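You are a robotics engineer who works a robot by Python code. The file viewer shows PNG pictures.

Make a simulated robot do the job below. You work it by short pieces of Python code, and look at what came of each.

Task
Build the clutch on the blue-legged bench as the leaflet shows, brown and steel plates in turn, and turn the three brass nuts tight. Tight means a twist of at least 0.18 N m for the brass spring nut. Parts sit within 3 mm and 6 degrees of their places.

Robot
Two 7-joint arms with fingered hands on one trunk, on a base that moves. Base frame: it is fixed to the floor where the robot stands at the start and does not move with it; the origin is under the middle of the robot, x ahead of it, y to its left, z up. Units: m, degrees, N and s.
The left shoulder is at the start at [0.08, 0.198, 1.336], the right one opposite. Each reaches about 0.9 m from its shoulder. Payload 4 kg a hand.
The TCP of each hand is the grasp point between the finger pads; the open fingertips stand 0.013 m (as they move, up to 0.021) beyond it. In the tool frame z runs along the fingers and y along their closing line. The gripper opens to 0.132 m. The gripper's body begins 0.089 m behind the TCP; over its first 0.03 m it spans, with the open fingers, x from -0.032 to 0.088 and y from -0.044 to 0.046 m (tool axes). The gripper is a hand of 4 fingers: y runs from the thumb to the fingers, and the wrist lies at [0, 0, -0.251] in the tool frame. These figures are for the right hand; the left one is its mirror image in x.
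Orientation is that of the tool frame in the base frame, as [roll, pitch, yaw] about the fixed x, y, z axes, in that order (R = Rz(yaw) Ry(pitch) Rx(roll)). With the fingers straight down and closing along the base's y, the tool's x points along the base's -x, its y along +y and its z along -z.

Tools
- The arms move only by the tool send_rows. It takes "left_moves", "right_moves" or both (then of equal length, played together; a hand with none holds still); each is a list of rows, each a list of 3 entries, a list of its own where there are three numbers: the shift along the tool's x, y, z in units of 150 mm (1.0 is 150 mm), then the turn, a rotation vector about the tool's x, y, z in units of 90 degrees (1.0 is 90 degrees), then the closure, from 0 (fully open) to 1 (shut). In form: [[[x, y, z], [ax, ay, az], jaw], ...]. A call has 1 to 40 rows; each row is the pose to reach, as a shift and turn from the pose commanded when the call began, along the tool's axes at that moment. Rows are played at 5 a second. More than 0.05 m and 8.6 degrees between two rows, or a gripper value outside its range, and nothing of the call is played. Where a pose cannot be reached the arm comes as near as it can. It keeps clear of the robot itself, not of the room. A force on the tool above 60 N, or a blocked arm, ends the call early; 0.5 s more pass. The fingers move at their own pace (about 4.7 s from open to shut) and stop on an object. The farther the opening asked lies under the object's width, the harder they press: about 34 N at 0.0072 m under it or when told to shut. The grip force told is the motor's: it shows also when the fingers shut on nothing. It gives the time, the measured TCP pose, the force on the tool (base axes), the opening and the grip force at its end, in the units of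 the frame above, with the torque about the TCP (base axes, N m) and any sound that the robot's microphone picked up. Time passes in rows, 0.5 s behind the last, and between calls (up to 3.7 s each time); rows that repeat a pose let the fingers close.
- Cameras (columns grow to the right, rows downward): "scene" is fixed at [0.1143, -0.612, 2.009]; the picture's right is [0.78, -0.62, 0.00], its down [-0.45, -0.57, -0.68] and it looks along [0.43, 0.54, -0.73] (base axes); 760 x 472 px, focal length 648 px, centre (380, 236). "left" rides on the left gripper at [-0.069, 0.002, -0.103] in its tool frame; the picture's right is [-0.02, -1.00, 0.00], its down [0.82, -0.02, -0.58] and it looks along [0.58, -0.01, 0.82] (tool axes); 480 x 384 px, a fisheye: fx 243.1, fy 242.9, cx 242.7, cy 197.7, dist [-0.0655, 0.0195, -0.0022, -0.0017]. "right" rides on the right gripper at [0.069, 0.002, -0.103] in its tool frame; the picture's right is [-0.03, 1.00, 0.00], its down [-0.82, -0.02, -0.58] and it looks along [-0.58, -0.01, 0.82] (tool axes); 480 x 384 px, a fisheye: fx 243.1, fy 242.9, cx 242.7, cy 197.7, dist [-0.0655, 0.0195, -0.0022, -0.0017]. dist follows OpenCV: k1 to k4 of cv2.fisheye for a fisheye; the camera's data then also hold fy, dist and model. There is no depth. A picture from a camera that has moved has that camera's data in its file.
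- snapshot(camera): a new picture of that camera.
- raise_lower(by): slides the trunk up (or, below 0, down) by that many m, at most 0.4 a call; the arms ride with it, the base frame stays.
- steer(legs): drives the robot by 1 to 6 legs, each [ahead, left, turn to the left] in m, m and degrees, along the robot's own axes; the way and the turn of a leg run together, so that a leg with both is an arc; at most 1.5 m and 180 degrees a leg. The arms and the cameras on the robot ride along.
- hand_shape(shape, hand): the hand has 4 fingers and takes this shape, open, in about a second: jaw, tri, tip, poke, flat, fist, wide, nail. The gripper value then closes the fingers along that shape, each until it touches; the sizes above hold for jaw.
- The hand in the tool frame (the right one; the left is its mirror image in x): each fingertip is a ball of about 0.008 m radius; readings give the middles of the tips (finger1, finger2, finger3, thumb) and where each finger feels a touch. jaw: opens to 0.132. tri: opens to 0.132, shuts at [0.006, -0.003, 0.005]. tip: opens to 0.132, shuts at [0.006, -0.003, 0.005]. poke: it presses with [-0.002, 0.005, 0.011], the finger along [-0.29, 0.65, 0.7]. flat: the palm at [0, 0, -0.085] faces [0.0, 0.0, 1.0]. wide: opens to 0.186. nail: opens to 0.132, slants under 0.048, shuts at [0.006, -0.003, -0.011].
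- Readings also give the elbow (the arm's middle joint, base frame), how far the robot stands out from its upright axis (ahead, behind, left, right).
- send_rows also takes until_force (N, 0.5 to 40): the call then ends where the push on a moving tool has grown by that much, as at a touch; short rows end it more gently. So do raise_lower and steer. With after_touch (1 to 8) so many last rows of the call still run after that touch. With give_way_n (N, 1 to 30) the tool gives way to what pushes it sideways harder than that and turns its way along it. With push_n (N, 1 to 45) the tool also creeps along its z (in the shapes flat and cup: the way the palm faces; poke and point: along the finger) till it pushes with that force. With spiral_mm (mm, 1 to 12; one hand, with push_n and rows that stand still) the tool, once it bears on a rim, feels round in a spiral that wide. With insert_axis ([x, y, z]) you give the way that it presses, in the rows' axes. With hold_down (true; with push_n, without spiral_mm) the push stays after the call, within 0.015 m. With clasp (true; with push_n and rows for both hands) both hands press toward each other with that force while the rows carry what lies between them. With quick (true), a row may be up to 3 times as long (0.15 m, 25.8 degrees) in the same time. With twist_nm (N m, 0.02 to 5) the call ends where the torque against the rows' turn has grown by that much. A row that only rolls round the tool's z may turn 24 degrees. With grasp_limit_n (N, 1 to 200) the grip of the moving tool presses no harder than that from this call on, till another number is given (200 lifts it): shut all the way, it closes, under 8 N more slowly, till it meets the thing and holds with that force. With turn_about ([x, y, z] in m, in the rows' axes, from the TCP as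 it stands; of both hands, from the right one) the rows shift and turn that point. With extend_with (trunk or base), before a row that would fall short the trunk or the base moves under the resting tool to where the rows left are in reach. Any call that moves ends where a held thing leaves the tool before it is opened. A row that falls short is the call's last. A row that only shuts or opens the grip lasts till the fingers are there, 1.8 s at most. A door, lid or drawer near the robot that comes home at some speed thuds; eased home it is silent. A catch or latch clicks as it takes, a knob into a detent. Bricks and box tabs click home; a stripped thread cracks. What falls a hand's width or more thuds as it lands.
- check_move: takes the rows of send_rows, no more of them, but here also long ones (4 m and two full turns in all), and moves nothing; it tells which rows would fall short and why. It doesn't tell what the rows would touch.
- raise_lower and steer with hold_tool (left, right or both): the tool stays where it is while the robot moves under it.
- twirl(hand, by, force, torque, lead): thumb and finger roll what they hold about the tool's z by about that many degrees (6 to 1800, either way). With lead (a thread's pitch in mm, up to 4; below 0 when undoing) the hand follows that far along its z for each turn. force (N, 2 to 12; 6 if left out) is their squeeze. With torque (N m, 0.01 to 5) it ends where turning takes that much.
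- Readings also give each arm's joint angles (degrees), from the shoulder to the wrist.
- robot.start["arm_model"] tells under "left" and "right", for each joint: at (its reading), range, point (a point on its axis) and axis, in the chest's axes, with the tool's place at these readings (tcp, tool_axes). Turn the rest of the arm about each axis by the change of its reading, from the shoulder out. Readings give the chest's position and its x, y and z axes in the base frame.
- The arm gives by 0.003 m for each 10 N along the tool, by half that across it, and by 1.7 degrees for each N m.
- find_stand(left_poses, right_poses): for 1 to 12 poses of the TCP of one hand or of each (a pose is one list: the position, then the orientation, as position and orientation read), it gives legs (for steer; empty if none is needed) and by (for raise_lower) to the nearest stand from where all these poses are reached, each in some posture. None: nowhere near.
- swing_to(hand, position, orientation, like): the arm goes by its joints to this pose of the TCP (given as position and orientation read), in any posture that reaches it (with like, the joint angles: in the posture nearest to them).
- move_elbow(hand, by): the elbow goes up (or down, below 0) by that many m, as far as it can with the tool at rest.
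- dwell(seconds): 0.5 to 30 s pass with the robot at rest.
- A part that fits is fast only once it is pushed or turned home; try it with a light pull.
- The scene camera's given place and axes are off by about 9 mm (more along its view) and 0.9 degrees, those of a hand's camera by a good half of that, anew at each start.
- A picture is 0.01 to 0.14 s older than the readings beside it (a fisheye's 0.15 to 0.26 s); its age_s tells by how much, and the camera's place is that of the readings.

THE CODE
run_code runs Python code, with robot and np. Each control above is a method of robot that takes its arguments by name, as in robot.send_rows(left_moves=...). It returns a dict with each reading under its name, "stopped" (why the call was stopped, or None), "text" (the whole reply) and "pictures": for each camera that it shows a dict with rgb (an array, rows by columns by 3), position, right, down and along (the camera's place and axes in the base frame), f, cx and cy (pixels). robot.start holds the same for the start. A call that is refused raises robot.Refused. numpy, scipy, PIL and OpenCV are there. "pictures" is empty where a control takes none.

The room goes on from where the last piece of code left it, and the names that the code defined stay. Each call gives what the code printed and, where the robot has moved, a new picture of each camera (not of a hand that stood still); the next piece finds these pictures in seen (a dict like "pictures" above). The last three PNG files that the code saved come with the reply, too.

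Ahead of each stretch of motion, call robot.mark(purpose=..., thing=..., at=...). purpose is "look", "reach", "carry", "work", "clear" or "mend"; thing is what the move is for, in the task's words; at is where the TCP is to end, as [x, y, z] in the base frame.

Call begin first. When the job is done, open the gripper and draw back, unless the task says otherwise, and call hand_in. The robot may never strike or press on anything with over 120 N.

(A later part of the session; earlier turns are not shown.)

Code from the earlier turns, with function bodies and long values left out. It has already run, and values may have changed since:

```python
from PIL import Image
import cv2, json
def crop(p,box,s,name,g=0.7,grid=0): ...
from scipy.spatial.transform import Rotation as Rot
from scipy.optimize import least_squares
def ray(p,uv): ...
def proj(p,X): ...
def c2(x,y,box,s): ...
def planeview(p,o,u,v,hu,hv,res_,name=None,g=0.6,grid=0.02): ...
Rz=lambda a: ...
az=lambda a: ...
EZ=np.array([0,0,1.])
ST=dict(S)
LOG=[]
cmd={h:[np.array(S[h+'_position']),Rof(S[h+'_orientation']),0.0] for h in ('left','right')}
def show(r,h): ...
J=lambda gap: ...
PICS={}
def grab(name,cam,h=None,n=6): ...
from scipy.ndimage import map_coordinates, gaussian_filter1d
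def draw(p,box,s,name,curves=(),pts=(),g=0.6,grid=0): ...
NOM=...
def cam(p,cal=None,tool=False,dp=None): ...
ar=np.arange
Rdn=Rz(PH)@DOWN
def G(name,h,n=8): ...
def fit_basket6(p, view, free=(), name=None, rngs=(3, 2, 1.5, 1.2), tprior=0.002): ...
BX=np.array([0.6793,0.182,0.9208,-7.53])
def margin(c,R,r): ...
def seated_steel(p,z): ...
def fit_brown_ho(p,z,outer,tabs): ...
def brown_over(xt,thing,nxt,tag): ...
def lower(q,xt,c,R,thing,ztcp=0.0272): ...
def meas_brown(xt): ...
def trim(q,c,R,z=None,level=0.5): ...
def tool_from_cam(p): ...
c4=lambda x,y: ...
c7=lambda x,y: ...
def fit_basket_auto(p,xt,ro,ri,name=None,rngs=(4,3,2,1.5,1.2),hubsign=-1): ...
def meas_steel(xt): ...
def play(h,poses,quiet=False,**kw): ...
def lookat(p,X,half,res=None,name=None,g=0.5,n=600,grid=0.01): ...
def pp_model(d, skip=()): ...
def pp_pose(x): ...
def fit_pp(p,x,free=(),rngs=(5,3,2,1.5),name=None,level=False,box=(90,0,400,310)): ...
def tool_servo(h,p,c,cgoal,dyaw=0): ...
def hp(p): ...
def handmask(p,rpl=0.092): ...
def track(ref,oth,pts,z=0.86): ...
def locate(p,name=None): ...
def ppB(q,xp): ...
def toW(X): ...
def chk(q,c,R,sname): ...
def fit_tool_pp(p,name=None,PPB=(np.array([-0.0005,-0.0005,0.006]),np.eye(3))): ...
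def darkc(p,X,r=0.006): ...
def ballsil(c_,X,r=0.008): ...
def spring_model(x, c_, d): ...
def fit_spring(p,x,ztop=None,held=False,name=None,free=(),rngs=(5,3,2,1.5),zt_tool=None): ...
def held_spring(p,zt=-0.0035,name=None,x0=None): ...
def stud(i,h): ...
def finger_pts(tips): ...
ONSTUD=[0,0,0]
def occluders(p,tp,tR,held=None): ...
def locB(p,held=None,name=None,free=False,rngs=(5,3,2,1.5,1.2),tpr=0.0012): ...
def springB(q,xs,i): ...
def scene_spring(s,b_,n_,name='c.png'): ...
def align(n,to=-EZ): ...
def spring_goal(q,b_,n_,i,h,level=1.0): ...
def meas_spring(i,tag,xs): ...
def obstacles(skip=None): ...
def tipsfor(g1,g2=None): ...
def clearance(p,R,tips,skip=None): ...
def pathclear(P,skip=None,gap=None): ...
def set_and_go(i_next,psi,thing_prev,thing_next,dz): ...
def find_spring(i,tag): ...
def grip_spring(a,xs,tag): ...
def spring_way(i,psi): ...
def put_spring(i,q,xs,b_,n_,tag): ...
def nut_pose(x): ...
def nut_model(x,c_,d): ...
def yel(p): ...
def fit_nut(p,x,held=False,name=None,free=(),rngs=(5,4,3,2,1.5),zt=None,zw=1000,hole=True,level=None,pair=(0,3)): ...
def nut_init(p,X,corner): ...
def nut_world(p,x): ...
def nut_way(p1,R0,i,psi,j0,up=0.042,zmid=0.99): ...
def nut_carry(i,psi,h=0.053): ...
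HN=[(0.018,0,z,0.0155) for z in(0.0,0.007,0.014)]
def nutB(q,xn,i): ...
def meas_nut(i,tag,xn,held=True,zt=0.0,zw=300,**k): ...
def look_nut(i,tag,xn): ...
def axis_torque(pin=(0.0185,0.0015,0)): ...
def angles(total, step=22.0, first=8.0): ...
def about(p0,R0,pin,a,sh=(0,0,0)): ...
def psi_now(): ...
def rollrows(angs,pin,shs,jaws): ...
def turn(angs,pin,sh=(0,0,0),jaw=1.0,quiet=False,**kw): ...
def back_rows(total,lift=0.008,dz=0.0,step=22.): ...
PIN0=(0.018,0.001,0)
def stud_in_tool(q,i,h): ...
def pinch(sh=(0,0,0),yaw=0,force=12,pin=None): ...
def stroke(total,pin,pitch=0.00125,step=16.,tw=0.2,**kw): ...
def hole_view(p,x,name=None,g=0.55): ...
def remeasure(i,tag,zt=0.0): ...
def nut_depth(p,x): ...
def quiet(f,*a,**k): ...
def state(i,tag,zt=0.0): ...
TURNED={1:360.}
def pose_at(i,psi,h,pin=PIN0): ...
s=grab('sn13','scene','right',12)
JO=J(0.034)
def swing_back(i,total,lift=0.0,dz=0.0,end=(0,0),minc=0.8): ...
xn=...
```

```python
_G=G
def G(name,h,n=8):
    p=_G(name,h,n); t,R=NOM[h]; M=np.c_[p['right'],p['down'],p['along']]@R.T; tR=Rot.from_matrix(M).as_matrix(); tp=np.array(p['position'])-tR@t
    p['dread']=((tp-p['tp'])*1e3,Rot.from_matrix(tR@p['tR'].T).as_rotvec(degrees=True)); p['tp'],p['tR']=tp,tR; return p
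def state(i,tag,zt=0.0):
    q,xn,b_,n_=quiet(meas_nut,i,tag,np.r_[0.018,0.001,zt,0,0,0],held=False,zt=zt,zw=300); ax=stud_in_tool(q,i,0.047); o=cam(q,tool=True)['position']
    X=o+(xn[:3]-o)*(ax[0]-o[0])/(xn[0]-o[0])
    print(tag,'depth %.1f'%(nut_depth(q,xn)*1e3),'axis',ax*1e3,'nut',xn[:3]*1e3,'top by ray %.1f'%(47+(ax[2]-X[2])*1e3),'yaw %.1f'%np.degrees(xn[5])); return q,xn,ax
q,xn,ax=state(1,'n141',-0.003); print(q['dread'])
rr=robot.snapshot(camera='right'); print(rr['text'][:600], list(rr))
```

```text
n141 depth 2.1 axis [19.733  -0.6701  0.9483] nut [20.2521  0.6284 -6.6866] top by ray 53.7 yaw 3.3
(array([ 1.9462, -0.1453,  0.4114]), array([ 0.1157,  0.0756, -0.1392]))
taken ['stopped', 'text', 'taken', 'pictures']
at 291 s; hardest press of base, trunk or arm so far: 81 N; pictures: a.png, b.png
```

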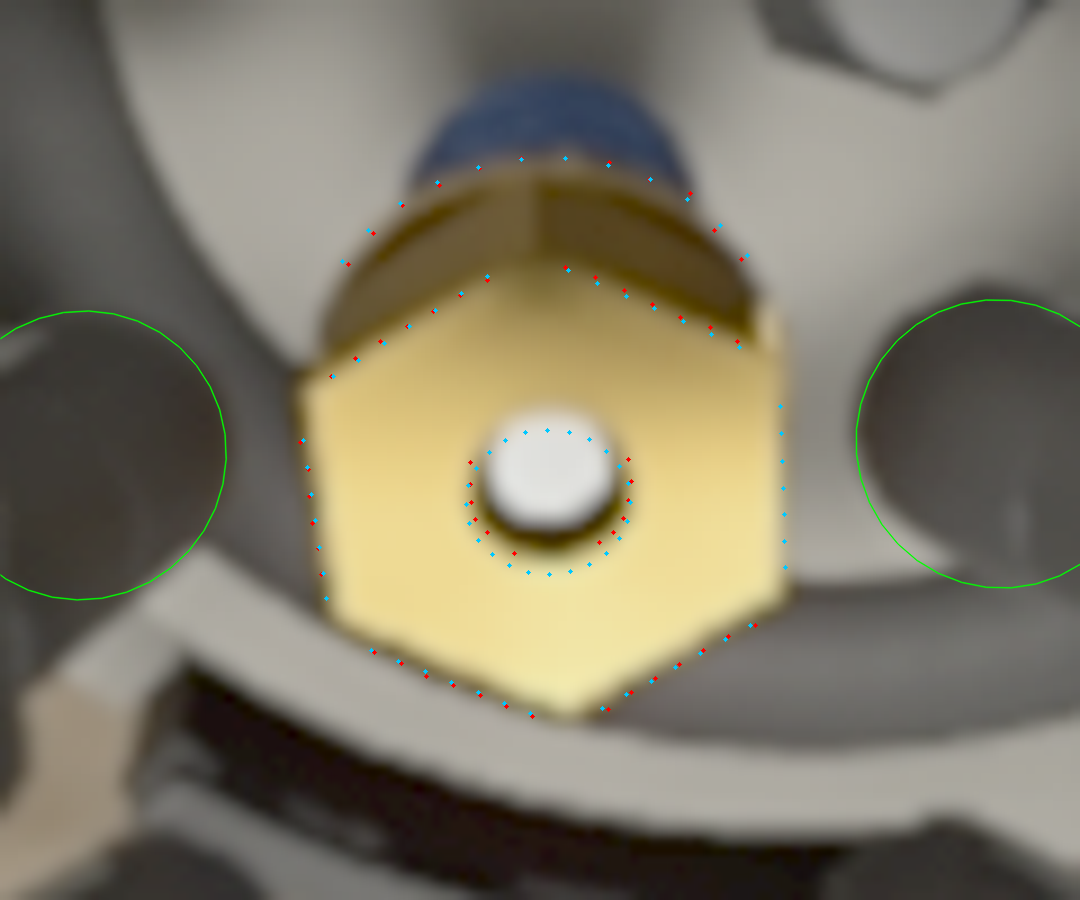

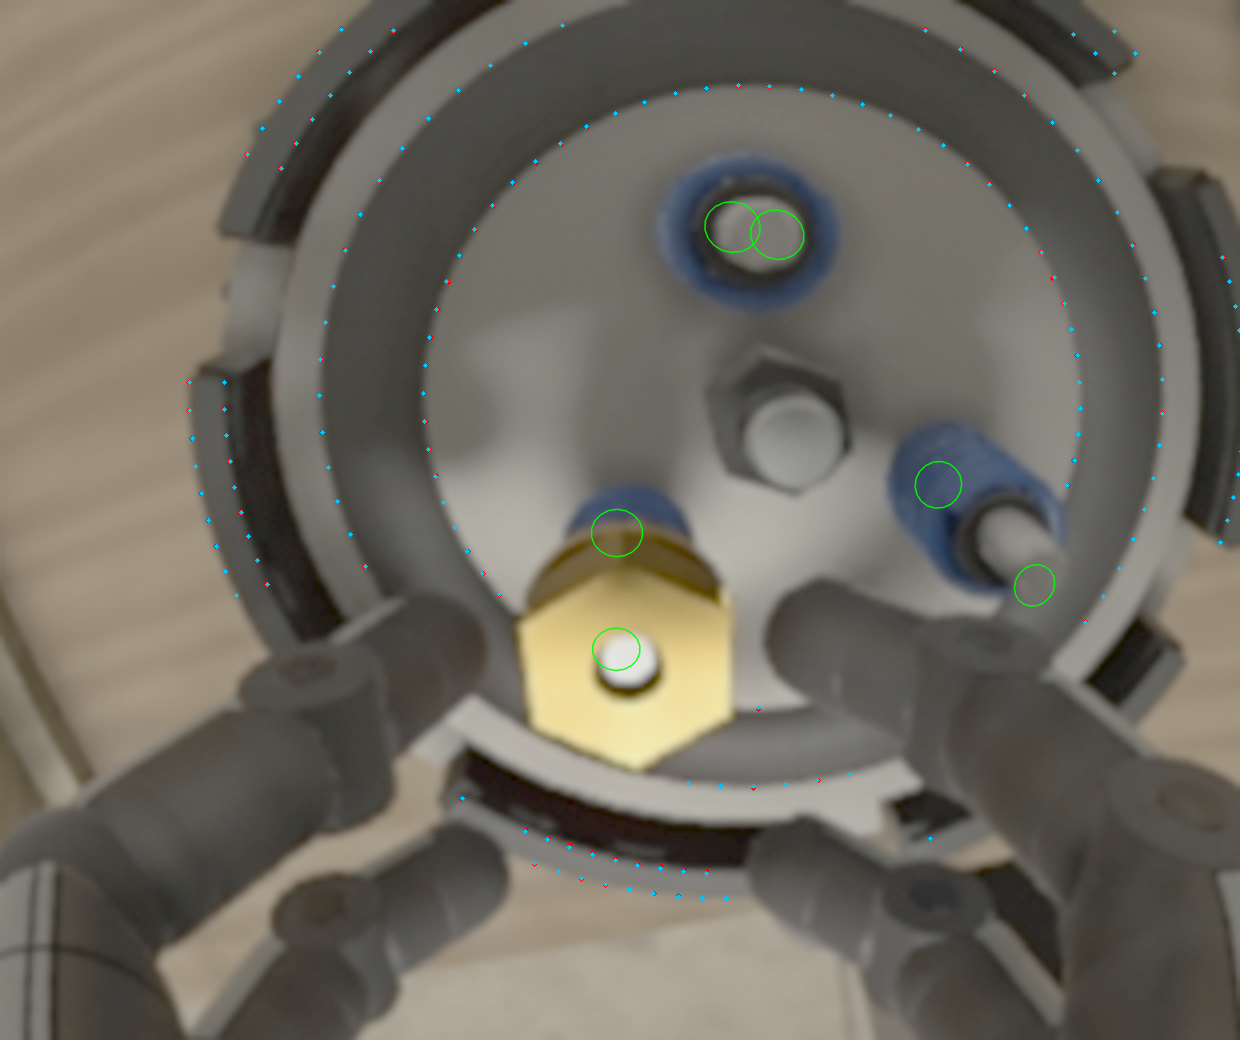

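```python
s=grab('sn14','scene','right',16)
A=[np.array(Image.fromarray((255*(PICS[k]['rgb']/255.)**0.55).astype(np.uint8)).crop((295,210,405,315)).resize((660,630),Image.BICUBIC)) for k in('sn5','sn14')]
d=np.clip(128+3*(A[1].astype(int)-A[0]),0,255).astype(np.uint8)
A3=np.array(Image.fromarray((255*(PICS['sn13']['rgb']/255.)**0.55).astype(np.uint8)).crop((295,210,405,315)).resize((660,630),Image.BICUBIC))
d2=np.clip(128+3*(A3.astype(int)-A[0]),0,255).astype(np.uint8)
Image.fromarray(np.vstack([np.hstack(A),np.hstack([d2,d])])).save('a.png')
ims=[]
for p_ in(quiet(locB,PICS['Rn8'],HN),q):
    im=planeview(cam(p_),BX[:3]+EZ*0.016,az(BX[3]-90),az(BX[3]),0.1,0.1,0.0003,None,0.45,0)
    for a_ in ar(0,360,60):
        for s_ in(-1,1):
            X=[az(a_)*r_+az(a_+90)*s_*0.0116 for r_ in(0.078,0.089)]; cv2.line(im,*[(int(333-x[1]/0.0003),int(333-x[0]/0.0003)) for x in X],(0,255,0),1)
    ims.append(im)
Image.fromarray(np.hstack(ims)).save('b.png')
```

```text
at 291 s; hardest press of base, trunk or arm so far: 81 N; pictures: a.png, b.png
```

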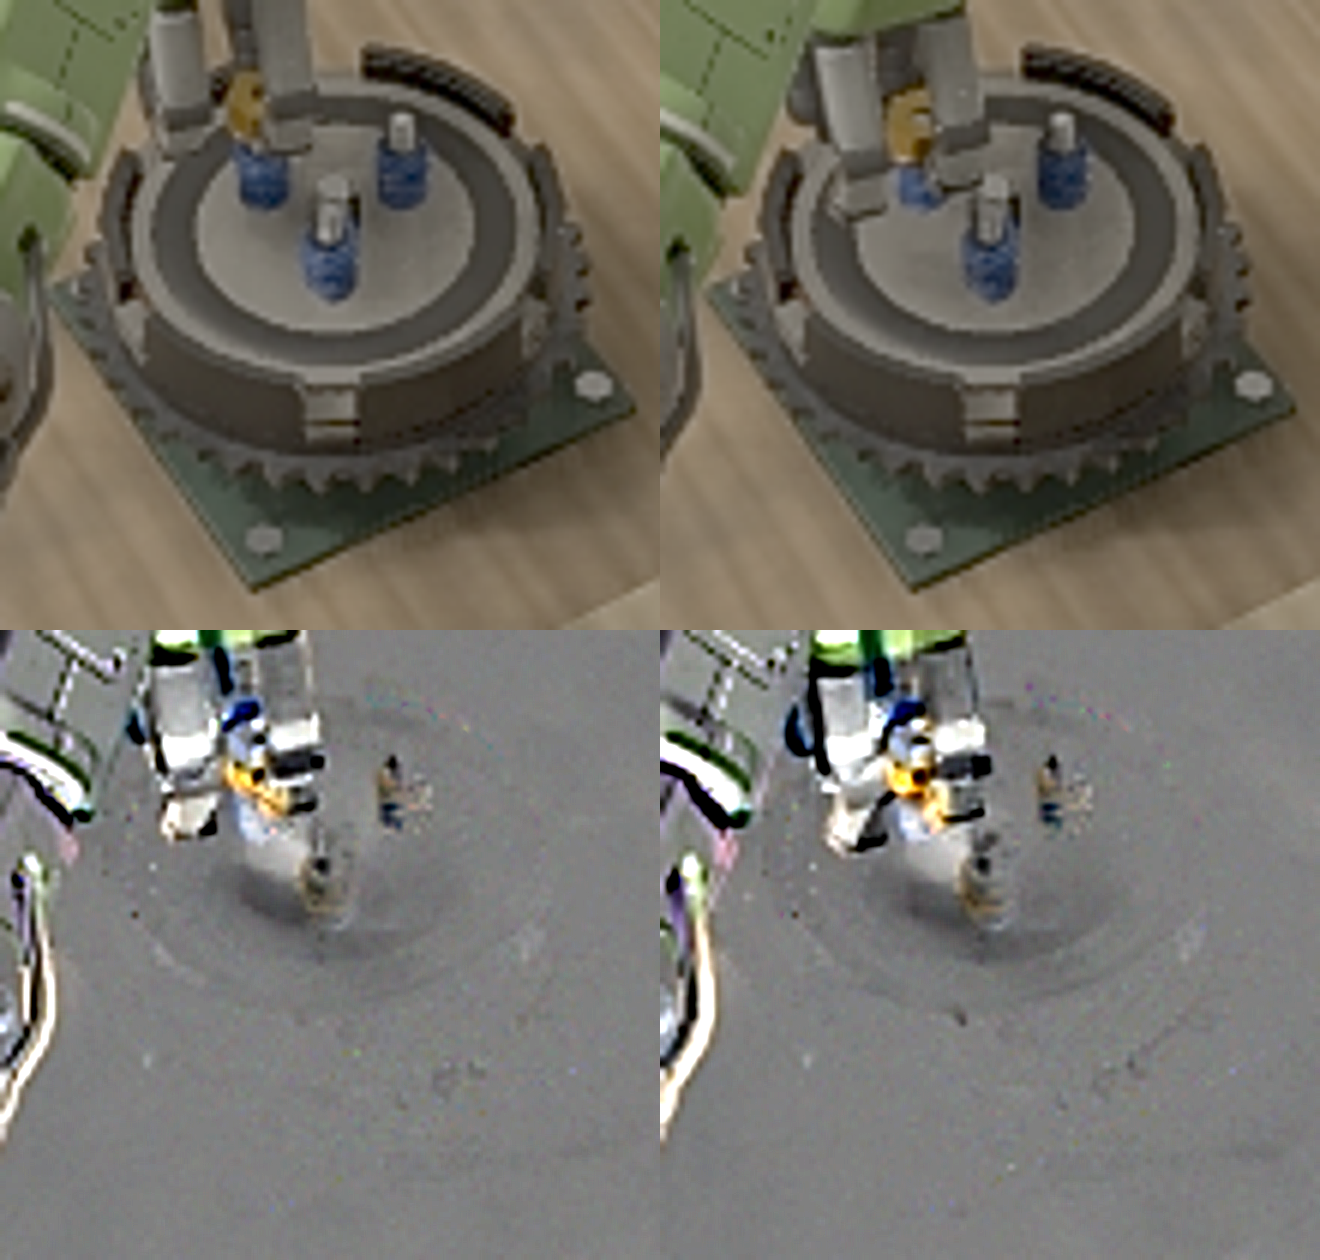

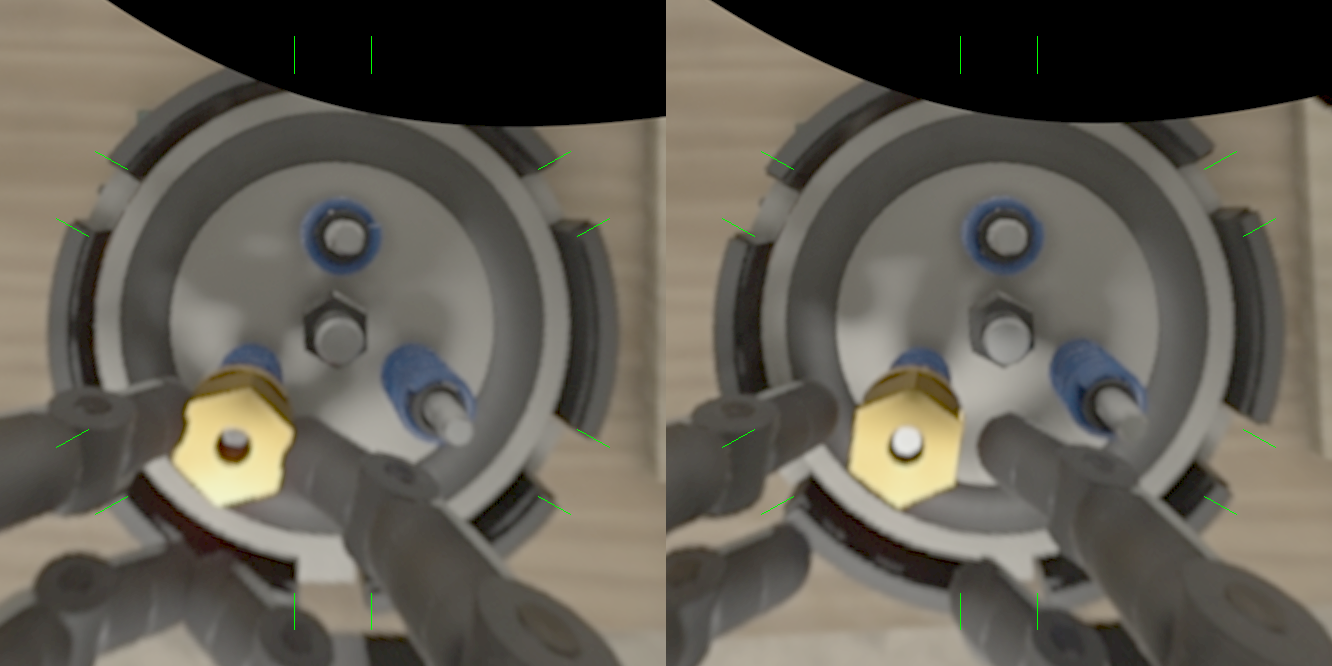

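```python
def swing_back(i,total,lift=0.0,dz=0.0,end=(0,0),minc=0.8):
    p0,R0,_=cmd['right']; a=-np.r_[angles(total-2,22,9.),total]; sh=np.c_[np.outer(a/a[-1],end),a/a[-1]*dz]
    if lift:
        a=np.r_[0,a]; sh=np.r_[np.zeros((1,3)),sh]; w=np.ones(len(a)); w[0]=0.6; w[-3:]=[0.6,0.2,0]; sh[:,2]-=lift*w
    t=np.linspace(-1,len(a)-1,60); f=lambda v:np.interp(t,ar(-1,len(a)),np.r_[0,v]); sk=['stud%d'%i,'sp%d'%i,'nut%d'%i]
    cl=min([pathclear([(*about(p0,R0,PIN0,aa,(0,0,zz)),JO) for aa,zz in zip(f(a),f(sh[:,2]))],sk)]+[clearance(p0,R0,tipsfor(max(g,0.017),g),sk) for g in(0,0.01,0.02)]); print('clear',cl); assert cl[0]>minc
    play('right',[(p0,R0,JO)],quiet=True)
    return turn(a,PIN0,sh,JO,quiet=True,quick=True)
for k in range(3):
    pinch(sh=(0.0003,0,-0.0015) if k==0 else (0,0,0),force=8); ps=psi_now(); r=stroke(120,PIN0,tw=0.13,step=8.4,pitch=0.00125); TURNED[1]+=(ps-psi_now())%360
    if r['stopped']: break
    swing_back(1,120); q,xn,ax=state(1,'n15%d'%k,-0.002)
    if np.linalg.norm(ax[:2]-PIN0[:2])>0.002 or abs(xn[5])>0.12: break
print(TURNED); show(r,'right')
```

```text
t 296.9 stopped None F [2.0, 0.9, 1.9] axis torque -0.020 psi 49.7 grip 7.4 []
clear (np.float64(5.6), 'stud0')
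t 300.3 stopped None F [0.0, 0.2, 0.3] axis torque -0.053 psi 169.7 grip 0.1 []
n150 depth 1.1 axis [18.4898 -0.2346  3.2229] nut [20.2035  0.1384 -4.9759] top by ray 51.9 yaw 3.4
t 306.5 stopped None F [-0.8, 3.0, 2.4] axis torque 0.081 psi 49.7 grip 7.8 []
clear (np.float64(5.3), 'stud0')
t 309.7 stopped None F [0.1, 0.5, -0.4] axis torque -0.019 psi 169.7 grip 0.0 []
n151 depth 0.9 axis [17.1918  1.049   2.3972] nut [18.9728  1.3792 -5.279 ] top by ray 51.4 yaw 4.4
t 316.3 stopped None F [-3.4, 0.2, -0.7] axis torque 0.142 psi 49.7 grip 8.2 []
clear (np.float64(5.0), 'stud0')
t 319.6 stopped None F [-1.0, -0.2, -0.2] axis torque -0.020 psi 169.7 grip 0.1 []
n152 depth 0.6 axis [18.144   1.1079  2.8943] nut [19.7049  1.6071 -4.0779] top by ray 51.0 yaw 13.2
{1: np.float64(1503.9993992086092)}
time_s: 316.3
right_position: [0.6809, 0.2203, 0.9695]
right_orientation: [179.6, -0.2, -137.4]
right_ft_force: [-3.4, 0.2, -0.7]
right_ft_torque: [0.02, -0.01, 0.1]
right_finger_gap: 0.0112
right_gripper_force: 8.2
right_fingertips: [[0.0178, 0.0178, 0.0045], [-0.018, 0.005, 0.0052], [-0.0181, -0.0063, 0.0059], [0.0181, -0.0172, 0.0042]]
right_touch: [[0.0172, 0.0141, 0.0047], -, -, [0.0191, -0.0109, 0.0049]]
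right_joint angles: [-20.4, 30.3, 65.4, 1.2, 40.9, -119.6, -59.5]
right joints allow a turn about the tool's z of: [230.0, -140.0]
chest position: [0.0936, 0.1004, 1.3138]
hardest press of base, trunk or arm so far: 81 N
stops so far: 2
at 320 s; hardest press of base, trunk or arm so far: 81 N; pictures: scene, a.png, b.png
```

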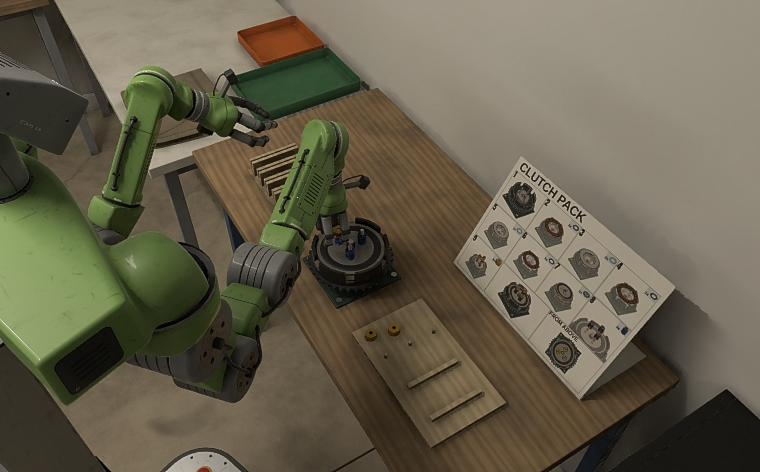

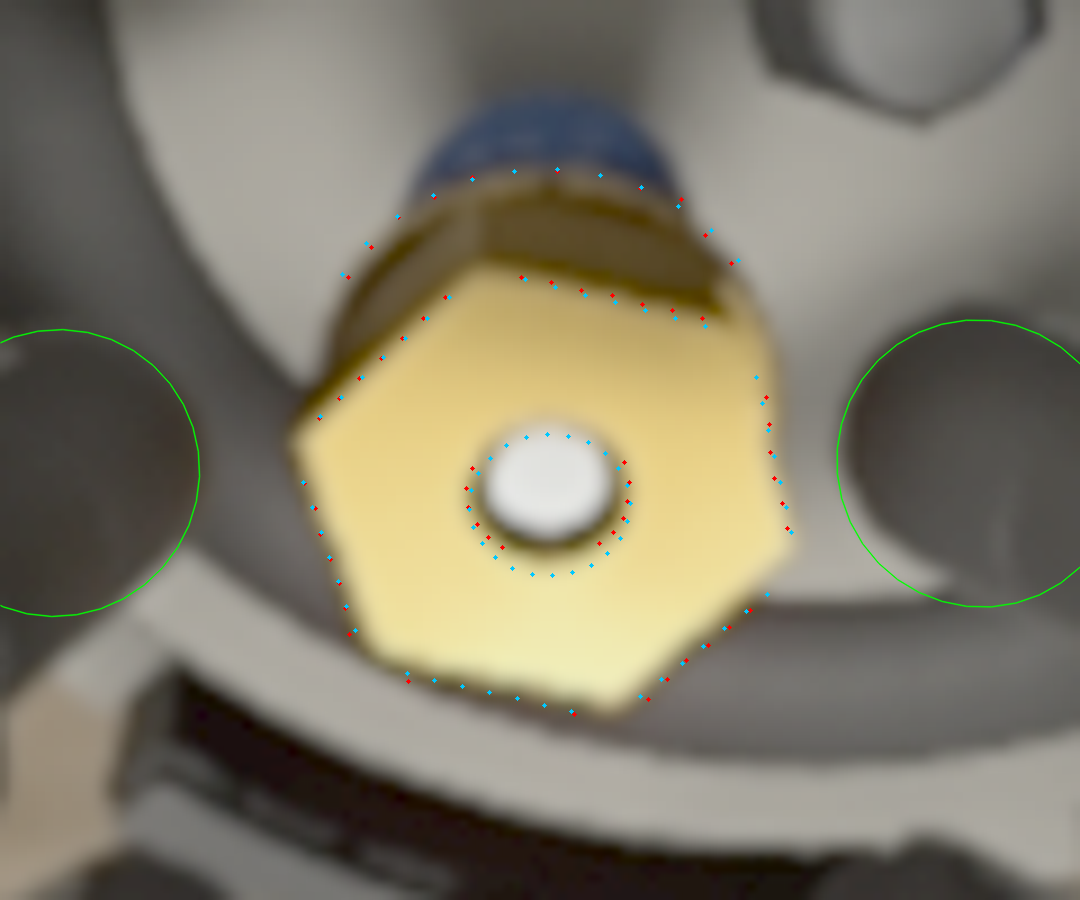

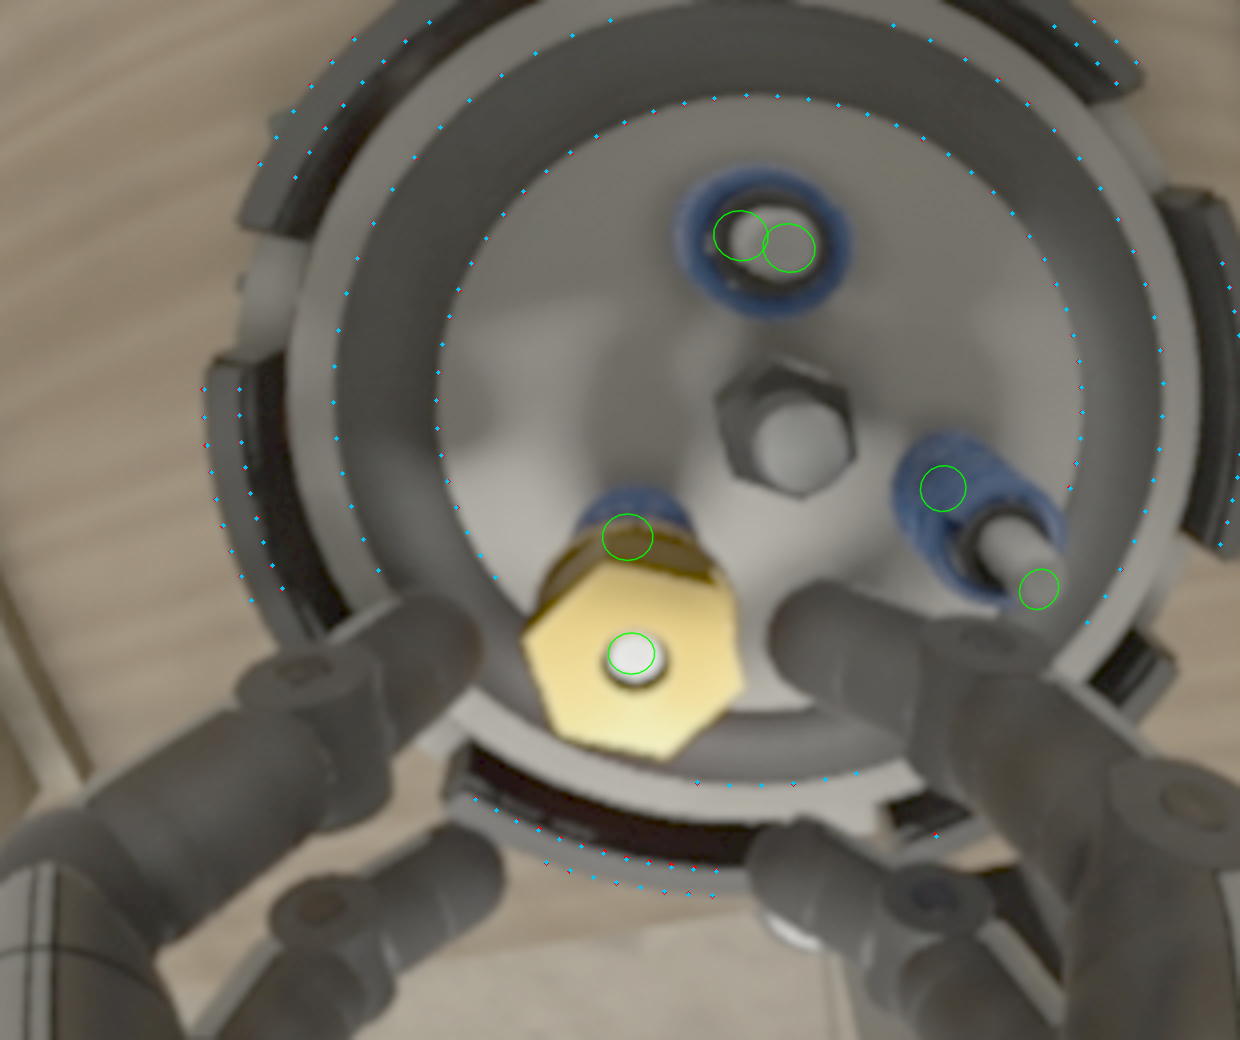

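```python
print(ST['right_joint angles'],ST["right joints allow a turn about the tool's z of"],ST['chest position'])
print(robot.check_move(right_moves=rollrows([-6,-12],PIN0,np.zeros((2,3)),[JO]*2))['text'])
T=np.array([r_['right_ft_torque'] for r_ in LOG[-60:] if isinstance(r_,dict) and r_.get('right_gripper_force',9)<0.5 and 'right_ft_torque' in r_]); print(len(T),T.mean(0),T.std(0)) if len(T) else print(type(LOG[-1]),LOG[-1])
```

```text
[-21.8, 18.6, 63.7, 24.7, 51.4, -136.4, -167.3] [340.0, -20.0] [0.094, 0.1005, 1.3138]
every row is in reach
right fingertips at the last pose, as now bent (base frame): [[0.665, 0.185, 0.965], [0.629, 0.188, 0.965], [0.634, 0.238, 0.965], [0.67, 0.235, 0.965]]
<class 'str'> time_s: 319.6
left_position: [0.6109, 0.3821, 1.1772]
left_orientation: [179.0, 52.5, 171.6]
left_ft_force: [0.0, 0.2, -0.4]
left_ft_torque: [0.0, 0.0, -0.03]
left_finger_gap: 0.021
left_gripper_force: 0.2
left_shape: jaw
left_fingertips: [[-0.0178, 0.0181, 0.0048], [0.0177, 0.0168, 0.0053], [0.0181, -0.018, 0.0047], [-0.018, -0.0169, 0.0046]]
left_joint angles: [7.0, -31.3, 91.3, 81.0, 56.6, -111.4, 109.3]
left_elbow: [0.2018, 0.3336, 1.1151]
right_position: [0.6515, 0.2166, 0.9703]
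right_orientation: [180.0, 0.1, -17.6]
right_ft_force: [-1.0, -0.2, -0.2]
right_ft_torque: [-0.01, 0.02, -0.03]
right_finger_gap: 0.0339
right_gripper_force: 0.1
right_shape: tip
right_fingertips: [[0.0174, 0.0255, 0.005], [-0.0183, 0.0243, 0.0047], [-0.018, -0.025, 0.0045], [0.018, -0.0255, 0.005]]
right_joint angles: [-21.8, 18.6, 63.7, 24.7, 51.4, -136.4, -167.3]
right_elbow: [0.3967, 0.0485, 1.1673]
right joints allow a turn about the tool's z of: [340.0, -20.0]
trunk travel left (down, up): [-0.724, 0.116]
robot x, y, heading: [0.0916, 0.0947, 11.8]
stands out: [0.658, 0.275, 0.298, 0.285]
chest position: [0.094, 0.1005, 1.3138]
chest axes: [[0.9785, 0.2064, -0.0023], [-0.2064, 0.9785, -0.0006], [0.0021, 0.0011, 1.0]]
hardest press of base, trunk or arm so far: 81 N
stops so far: 2
at 320 s; hardest press of base, trunk or arm so far: 81 N; pictures: scene
```

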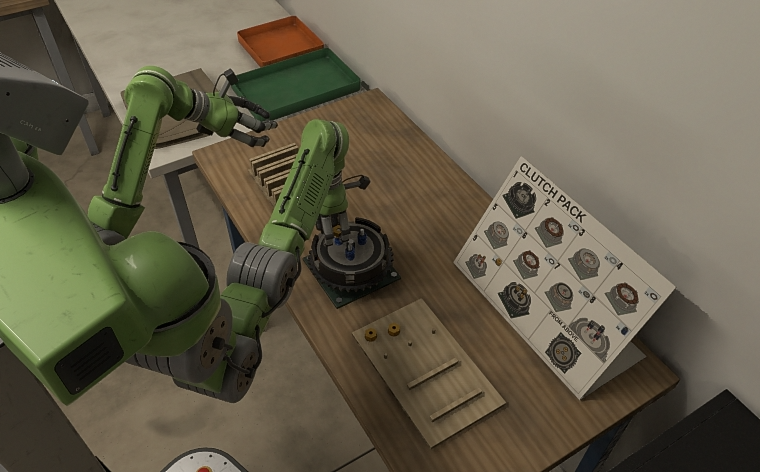

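```python
import re
def fld(t,k):
    m=re.search('^'+k+r': (.*)$',t,re.M); return eval(m.group(1)) if m else None
E=[fld(t,'right_ft_torque')+fld(t,'right_ft_force') for t in LOG[-80:] if (fld(t,'right_gripper_force') is not None and fld(t,'right_gripper_force')<0.5)]; print(len(E),np.mean(E,0),np.std(E,0))
p0,R0,_=cmd['right']; P=[(*about(p0,R0,PIN0,a_),JO) for a_ in(-7,-13)]; P.append((*P[-1][:2],1.0))
r=play('right',P,grasp_limit_n=22); print(axis_torque(PIN0))
a0=G('Rt1a','right',10)
if r['right_gripper_force']>15:
    r=turn(np.arange(2.,61,2),PIN0,twist_nm=0.27)
a1=G('Rt1b','right',10)
Image.fromarray(np.hstack([draw(p_,(195,110,300,205),6,'a.png',g=0.6) for p_ in(a0,a1)])).save('a.png')
```

```text
37 [-0.0016  0.0005 -0.0024 -0.1486  0.0946  0.0378] [0.0179 0.0238 0.0211 0.5176 0.4964 0.3679]
time_s: 322.5
right_position: [0.6494, 0.2107, 0.9702]
right_orientation: [180.0, 0.1, -4.7]
right_ft_force: [0.1, -0.5, 0.4]
right_ft_torque: [-0.05, -0.02, 0.0]
right_finger_gap: 0.0122
right_gripper_force: 22.4
right_fingertips: [[0.0179, 0.0145, 0.0043], [-0.0179, 0.0052, 0.0045], [-0.0186, -0.0051, 0.0042], [0.0183, -0.0159, 0.0046]]
right_touch: [[0.0179, 0.0133, 0.0072], -, -, [0.0185, -0.0103, 0.0046]]
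right_joint angles: [-21.5, 19.2, 54.0, 38.7, 58.5, -145.9, -173.4]
right joints allow a turn about the tool's z of: [360.0, -10.0]
chest position: [0.094, 0.1005, 1.3138]
hardest press of base, trunk or arm so far: 81 N
stops so far: 2
stopped None err mm [ 0.738  -0.0895 -0.794 ] deg [-0.0667 -0.0858 -0.11  ]
0.008681600735784
time_s: 331.0
right_position: [0.6556, 0.2221, 0.9699]
right_orientation: [179.6, 0.2, -51.1]
right_ft_force: [1.2, -1.7, 0.3]
right_ft_torque: [-0.05, 0.05, 0.21]
right_finger_gap: 0.0111
right_gripper_force: 21.6
right_fingertips: [[0.0178, 0.0171, 0.0047], [-0.0179, 0.0052, 0.0045], [-0.0186, -0.0051, 0.0042], [0.0183, -0.0161, 0.0052]]
right_touch: [[0.0178, 0.0127, 0.0047], -, -, [0.0189, -0.0123, 0.0048]]
right_joint angles: [-22.2, 22.4, 57.1, 28.3, 53.0, -138.5, -132.0]
right joints allow a turn about the tool's z of: [310.0, -60.0]
chest position: [0.0944, 0.1001, 1.3138]
hardest press of base, trunk or arm so far: 81 N
stops so far: 2
stopped in row 25 (right hand): the torque grew by the amount asked; the commanded pose is now the measured one
t 331.0 stopped stopped in row 25 (right hand): the torque grew by the amount asked; the commanded pose is now the measured one F [1.2, -1.7, 0.3] axis torque 0.210 psi 136.2 grip 21.6 []
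at 331 s; hardest press of base, trunk or arm so far: 81 N; pictures: scene, right, a.png
```

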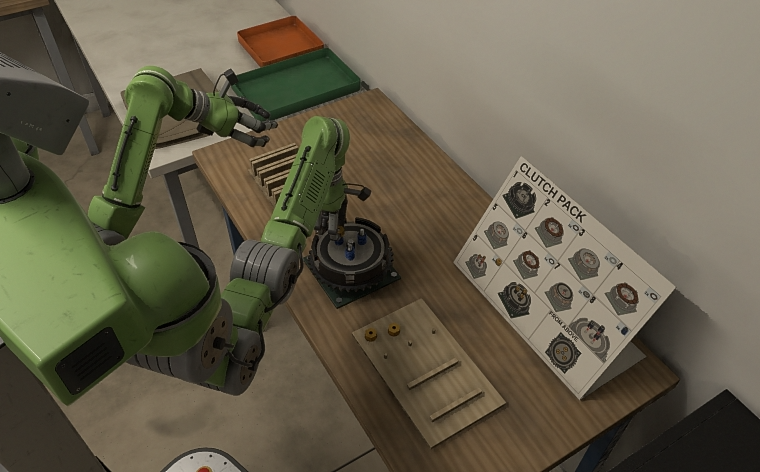

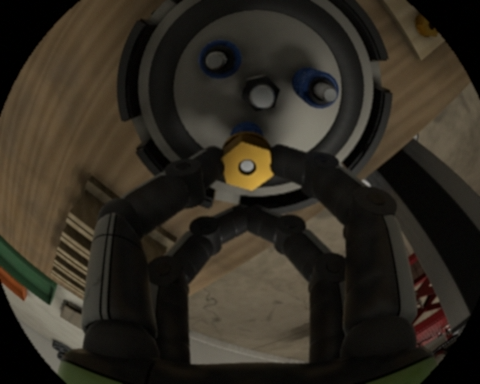

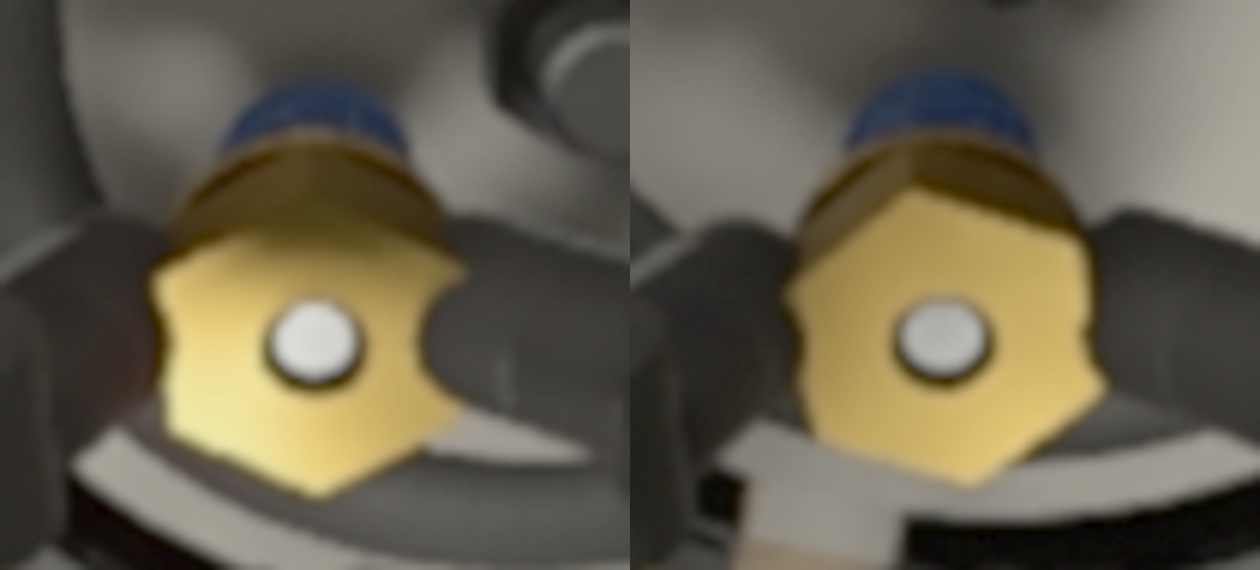

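```python
r=turn(np.arange(3.,19,3),PIN0,twist_nm=0.16)
a2=G('Rt1c','right',10)
Image.fromarray(np.hstack([draw(p_,(195,110,300,205),6,'a.png',g=0.6) for p_ in(a1,a2)])).save('a.png')
```

```text
time_s: 334.3
right_position: [0.6617, 0.2265, 0.9712]
right_orientation: [179.7, 0.4, -68.5]
right_ft_force: [1.6, -2.0, -0.1]
right_ft_torque: [0.0, 0.03, 0.36]
right_finger_gap: 0.0112
right_gripper_force: 22.1
right_fingertips: [[0.0178, 0.0171, 0.0047], [-0.0179, 0.0052, 0.0045], [-0.0186, -0.0051, 0.0042], [0.0183, -0.0161, 0.0052]]
right_touch: [[0.0173, 0.0119, 0.0056], -, -, [0.0192, -0.0121, 0.0054]]
right_joint angles: [-22.0, 23.5, 58.2, 24.6, 50.8, -135.2, -116.9]
right joints allow a turn about the tool's z of: [290.0, -80.0]
chest position: [0.0943, 0.1002, 1.3138]
hardest press of base, trunk or arm so far: 81 N
stops so far: 2
t 334.3 stopped None F [1.6, -2.0, -0.1] axis torque 0.344 psi 118.2 grip 22.1 []
at 334 s; hardest press of base, trunk or arm so far: 81 N; pictures: scene, right, a.png
```

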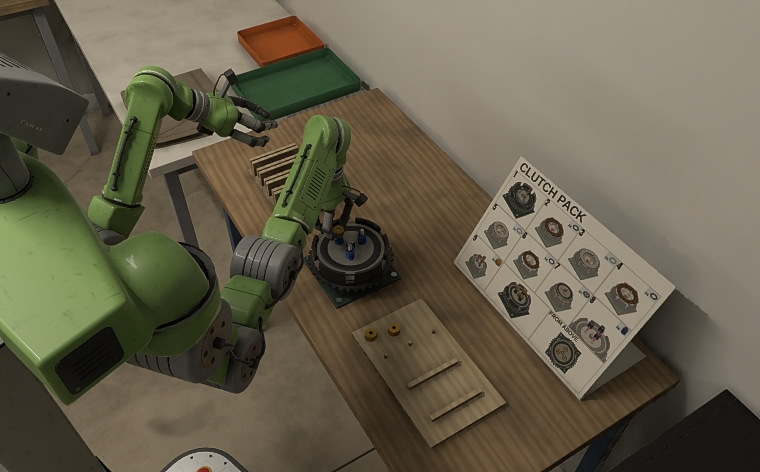

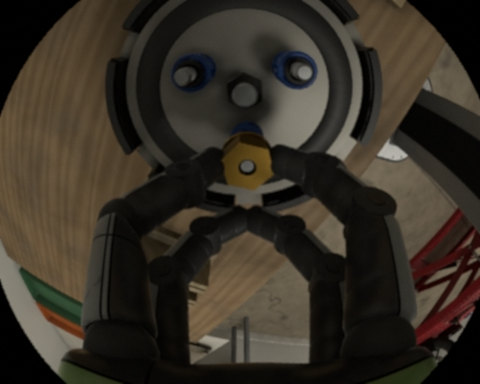

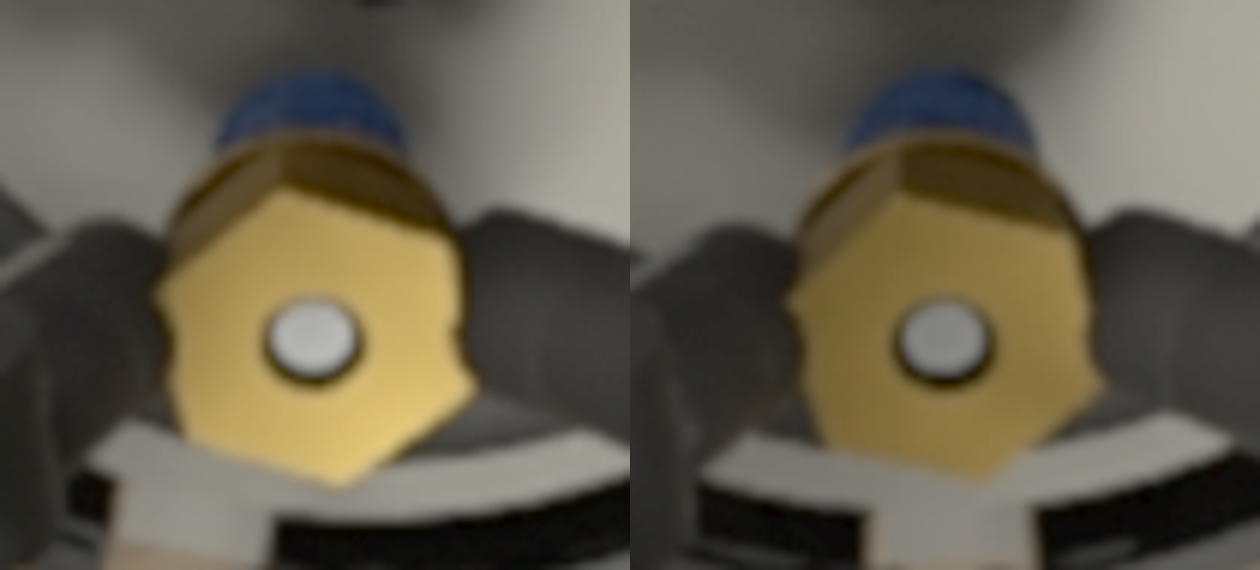

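```python
print({l.split(':')[0] for t in LOG[-60:] for l in t.split('\n') if not l.startswith(('left','right'))})
ONSTUD[1]=2
c_=cam(PICS['Rs1'],tool=True); box=(90,40,400,310)
obs=[c2(303,516,box,4),c2(995,482,box,4),c2(315,738,box,4),c2(943,735,box,4)]
s_=least_squares(lambda v:(proj(c_,[[0.018+v[2],v[3]-v[0],v[1]],[0.018+v[2],v[3]+v[0],v[1]],[-0.018+v[2],v[3]-v[0],v[1]],[-0.018+v[2],v[3]+v[0],v[1]]])-obs).ravel(),[0.04,-0.009,0.009,0]); print('DIP y,z,halfwidth',s_.x*1e3,s_.fun)
d=ray(c_,c2(1203,648,box,4))[0]; print('PIP',(c_['position']+d*(0.018+0.0105-c_['position'][0])/d[0])*1e3)
F=finger_pts(PICS['Rs1']['tips']); draw(PICS['Rs1'],box,4,'a.png',curves=[ballsil(c_,X[:3],X[3]) for X in F[[0,3,6,10,13,63,66,69,73,76]]],g=0.5)
F=finger_pts(a2['tips']); draw(a2,box,4,'b.png',curves=[ballsil(c_,X[:3],X[3]) for X in F[[0,3,6,10,13,63,66,69,73,76,21,24,27]]],g=0.45);
_ob=obstacles
def obstacles(skip=None):
    O=_ob(skip)
    for k in O:
        if k.startswith('nut'): O[k]=(O[k][0],0.0133,BX[2]+0.05)
    return O
for i,on in((2,[1,2,1]),(0,[1,2,2]),(0,[1,2,1])):
    sv=list(ONSTUD); ONSTUD[:]=on; sk=['stud%d'%i,'sp%d'%i]
    pss=ar(-180,46,15) if i==2 else ar(-165,121,15); print('stud',i,on); print('psi       ',' '.join('%5d'%p for p in pss))
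    for h in(0.054,0.05):
        for nm,tp_ in(('shut',tipsfor(0.017,-0.004)),('open',tipsfor(0.032))):
            print('%.3f %s'%(h,nm),' '.join('%5.1f'%clearance(*pose_at(i,p,h),tp_,sk)[0] for p in pss))
    ONSTUD[:]=sv
```

```text
{'trunk travel left (down, up)', 'chest position', 'robot x, y, heading', 'stands out', 'stopped in row 25 (right hand)', 'stopped in row 6 (right hand)', 'time_s', 'hardest press of base, trunk or arm so far', 'chest axes', 'stops so far'}
DIP y,z,halfwidth [41.9002 -4.3477  3.8175  1.9822] [-5.112  -2.0993 -0.5696  3.0461  5.6616  0.4208  0.4795 -1.8074]
PIP [ 28.5     49.1942 -44.9378]
stud 2 [1, 2, 1]
psi         -180  -165  -150  -135  -120  -105   -90   -75   -60   -45   -30   -15     0    15    30    45
0.054 shut   4.2   5.8  10.5  17.0  23.6  22.7  19.9  15.6  13.8  14.5  11.2   6.9   5.4   3.8   5.0   1.7
0.054 open   0.1   2.2   8.1  15.9  23.6  23.4  18.1  12.0   9.7  12.2   7.4  -0.2  -2.1   3.3  -1.3  -7.7
0.050 shut   1.1   3.0   8.4  15.8  21.0  20.1  17.1  13.2  11.3  10.8   8.9   4.0   2.3   2.3   3.0  -1.6
0.050 open  -3.0  -0.4   6.4  15.1  21.0  21.0  16.2   9.4   6.6   9.1   4.7  -3.1  -3.1   0.6  -4.0  -8.5
stud 0 [1, 2, 2]
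psi         -165  -150  -135  -120  -105   -90   -75   -60   -45   -30   -15     0    15    30    45    60    75    90   105   120
0.054 shut  -5.9  -4.5  -6.4  -3.9   0.7   6.8   5.7   4.2   5.8  10.5  17.0  23.5  17.2  11.2   6.9   5.5   7.0   7.7   1.7  -2.9
0.054 open  -8.0  -2.1  -3.2  -8.0  -8.0  -2.1   2.1   0.1   2.2   8.1  15.9  23.3  15.9   8.5   3.2   1.4   3.3  -1.3  -7.7  -8.0
0.050 shut  -7.3  -4.5  -7.6  -6.7  -2.4   3.8   2.8   1.1   3.0   8.4  15.8  21.0  15.9   8.9   4.0   2.3   4.1   4.9  -1.6  -6.0
0.050 open  -8.5  -4.9  -3.2  -8.5  -8.5  -4.9  -0.6  -3.0  -0.4   6.4  15.1  21.0  14.9   6.7   0.4  -1.6   0.6  -4.0  -8.5  -8.5
stud 0 [1, 2, 1]
psi         -165  -150  -135  -120  -105   -90   -75   -60   -45   -30   -15     0    15    30    45    60    75    90   105   120
0.054 shut   0.7   5.0   3.2   4.2   5.8  10.5  14.0  12.4  14.5  20.0  23.3  23.5  17.2  11.2   6.9   5.5   7.0   7.7   1.7  -2.9
0.054 open  -8.0  -2.1   2.1  -2.7  -1.2   6.6  10.9   8.4  11.1  17.7  23.0  23.3  15.9   8.5   3.2   1.4   3.3  -1.3  -7.7  -8.0
0.050 shut  -2.4   3.0   2.0   1.1   3.0   8.4  10.2   9.7  12.1  17.3  20.7  21.0  15.9   8.9   4.0   2.3   4.1   4.9  -1.6  -6.0
0.050 open  -8.5  -4.9  -0.6  -3.3  -4.3   4.0   8.4   5.4   8.6  15.5  21.0  21.0  14.9   6.7   0.4  -1.6   0.6  -4.0  -8.5  -8.5
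at 334 s; hardest press of base, trunk or arm so far: 81 N; pictures: a.png, b.png
```

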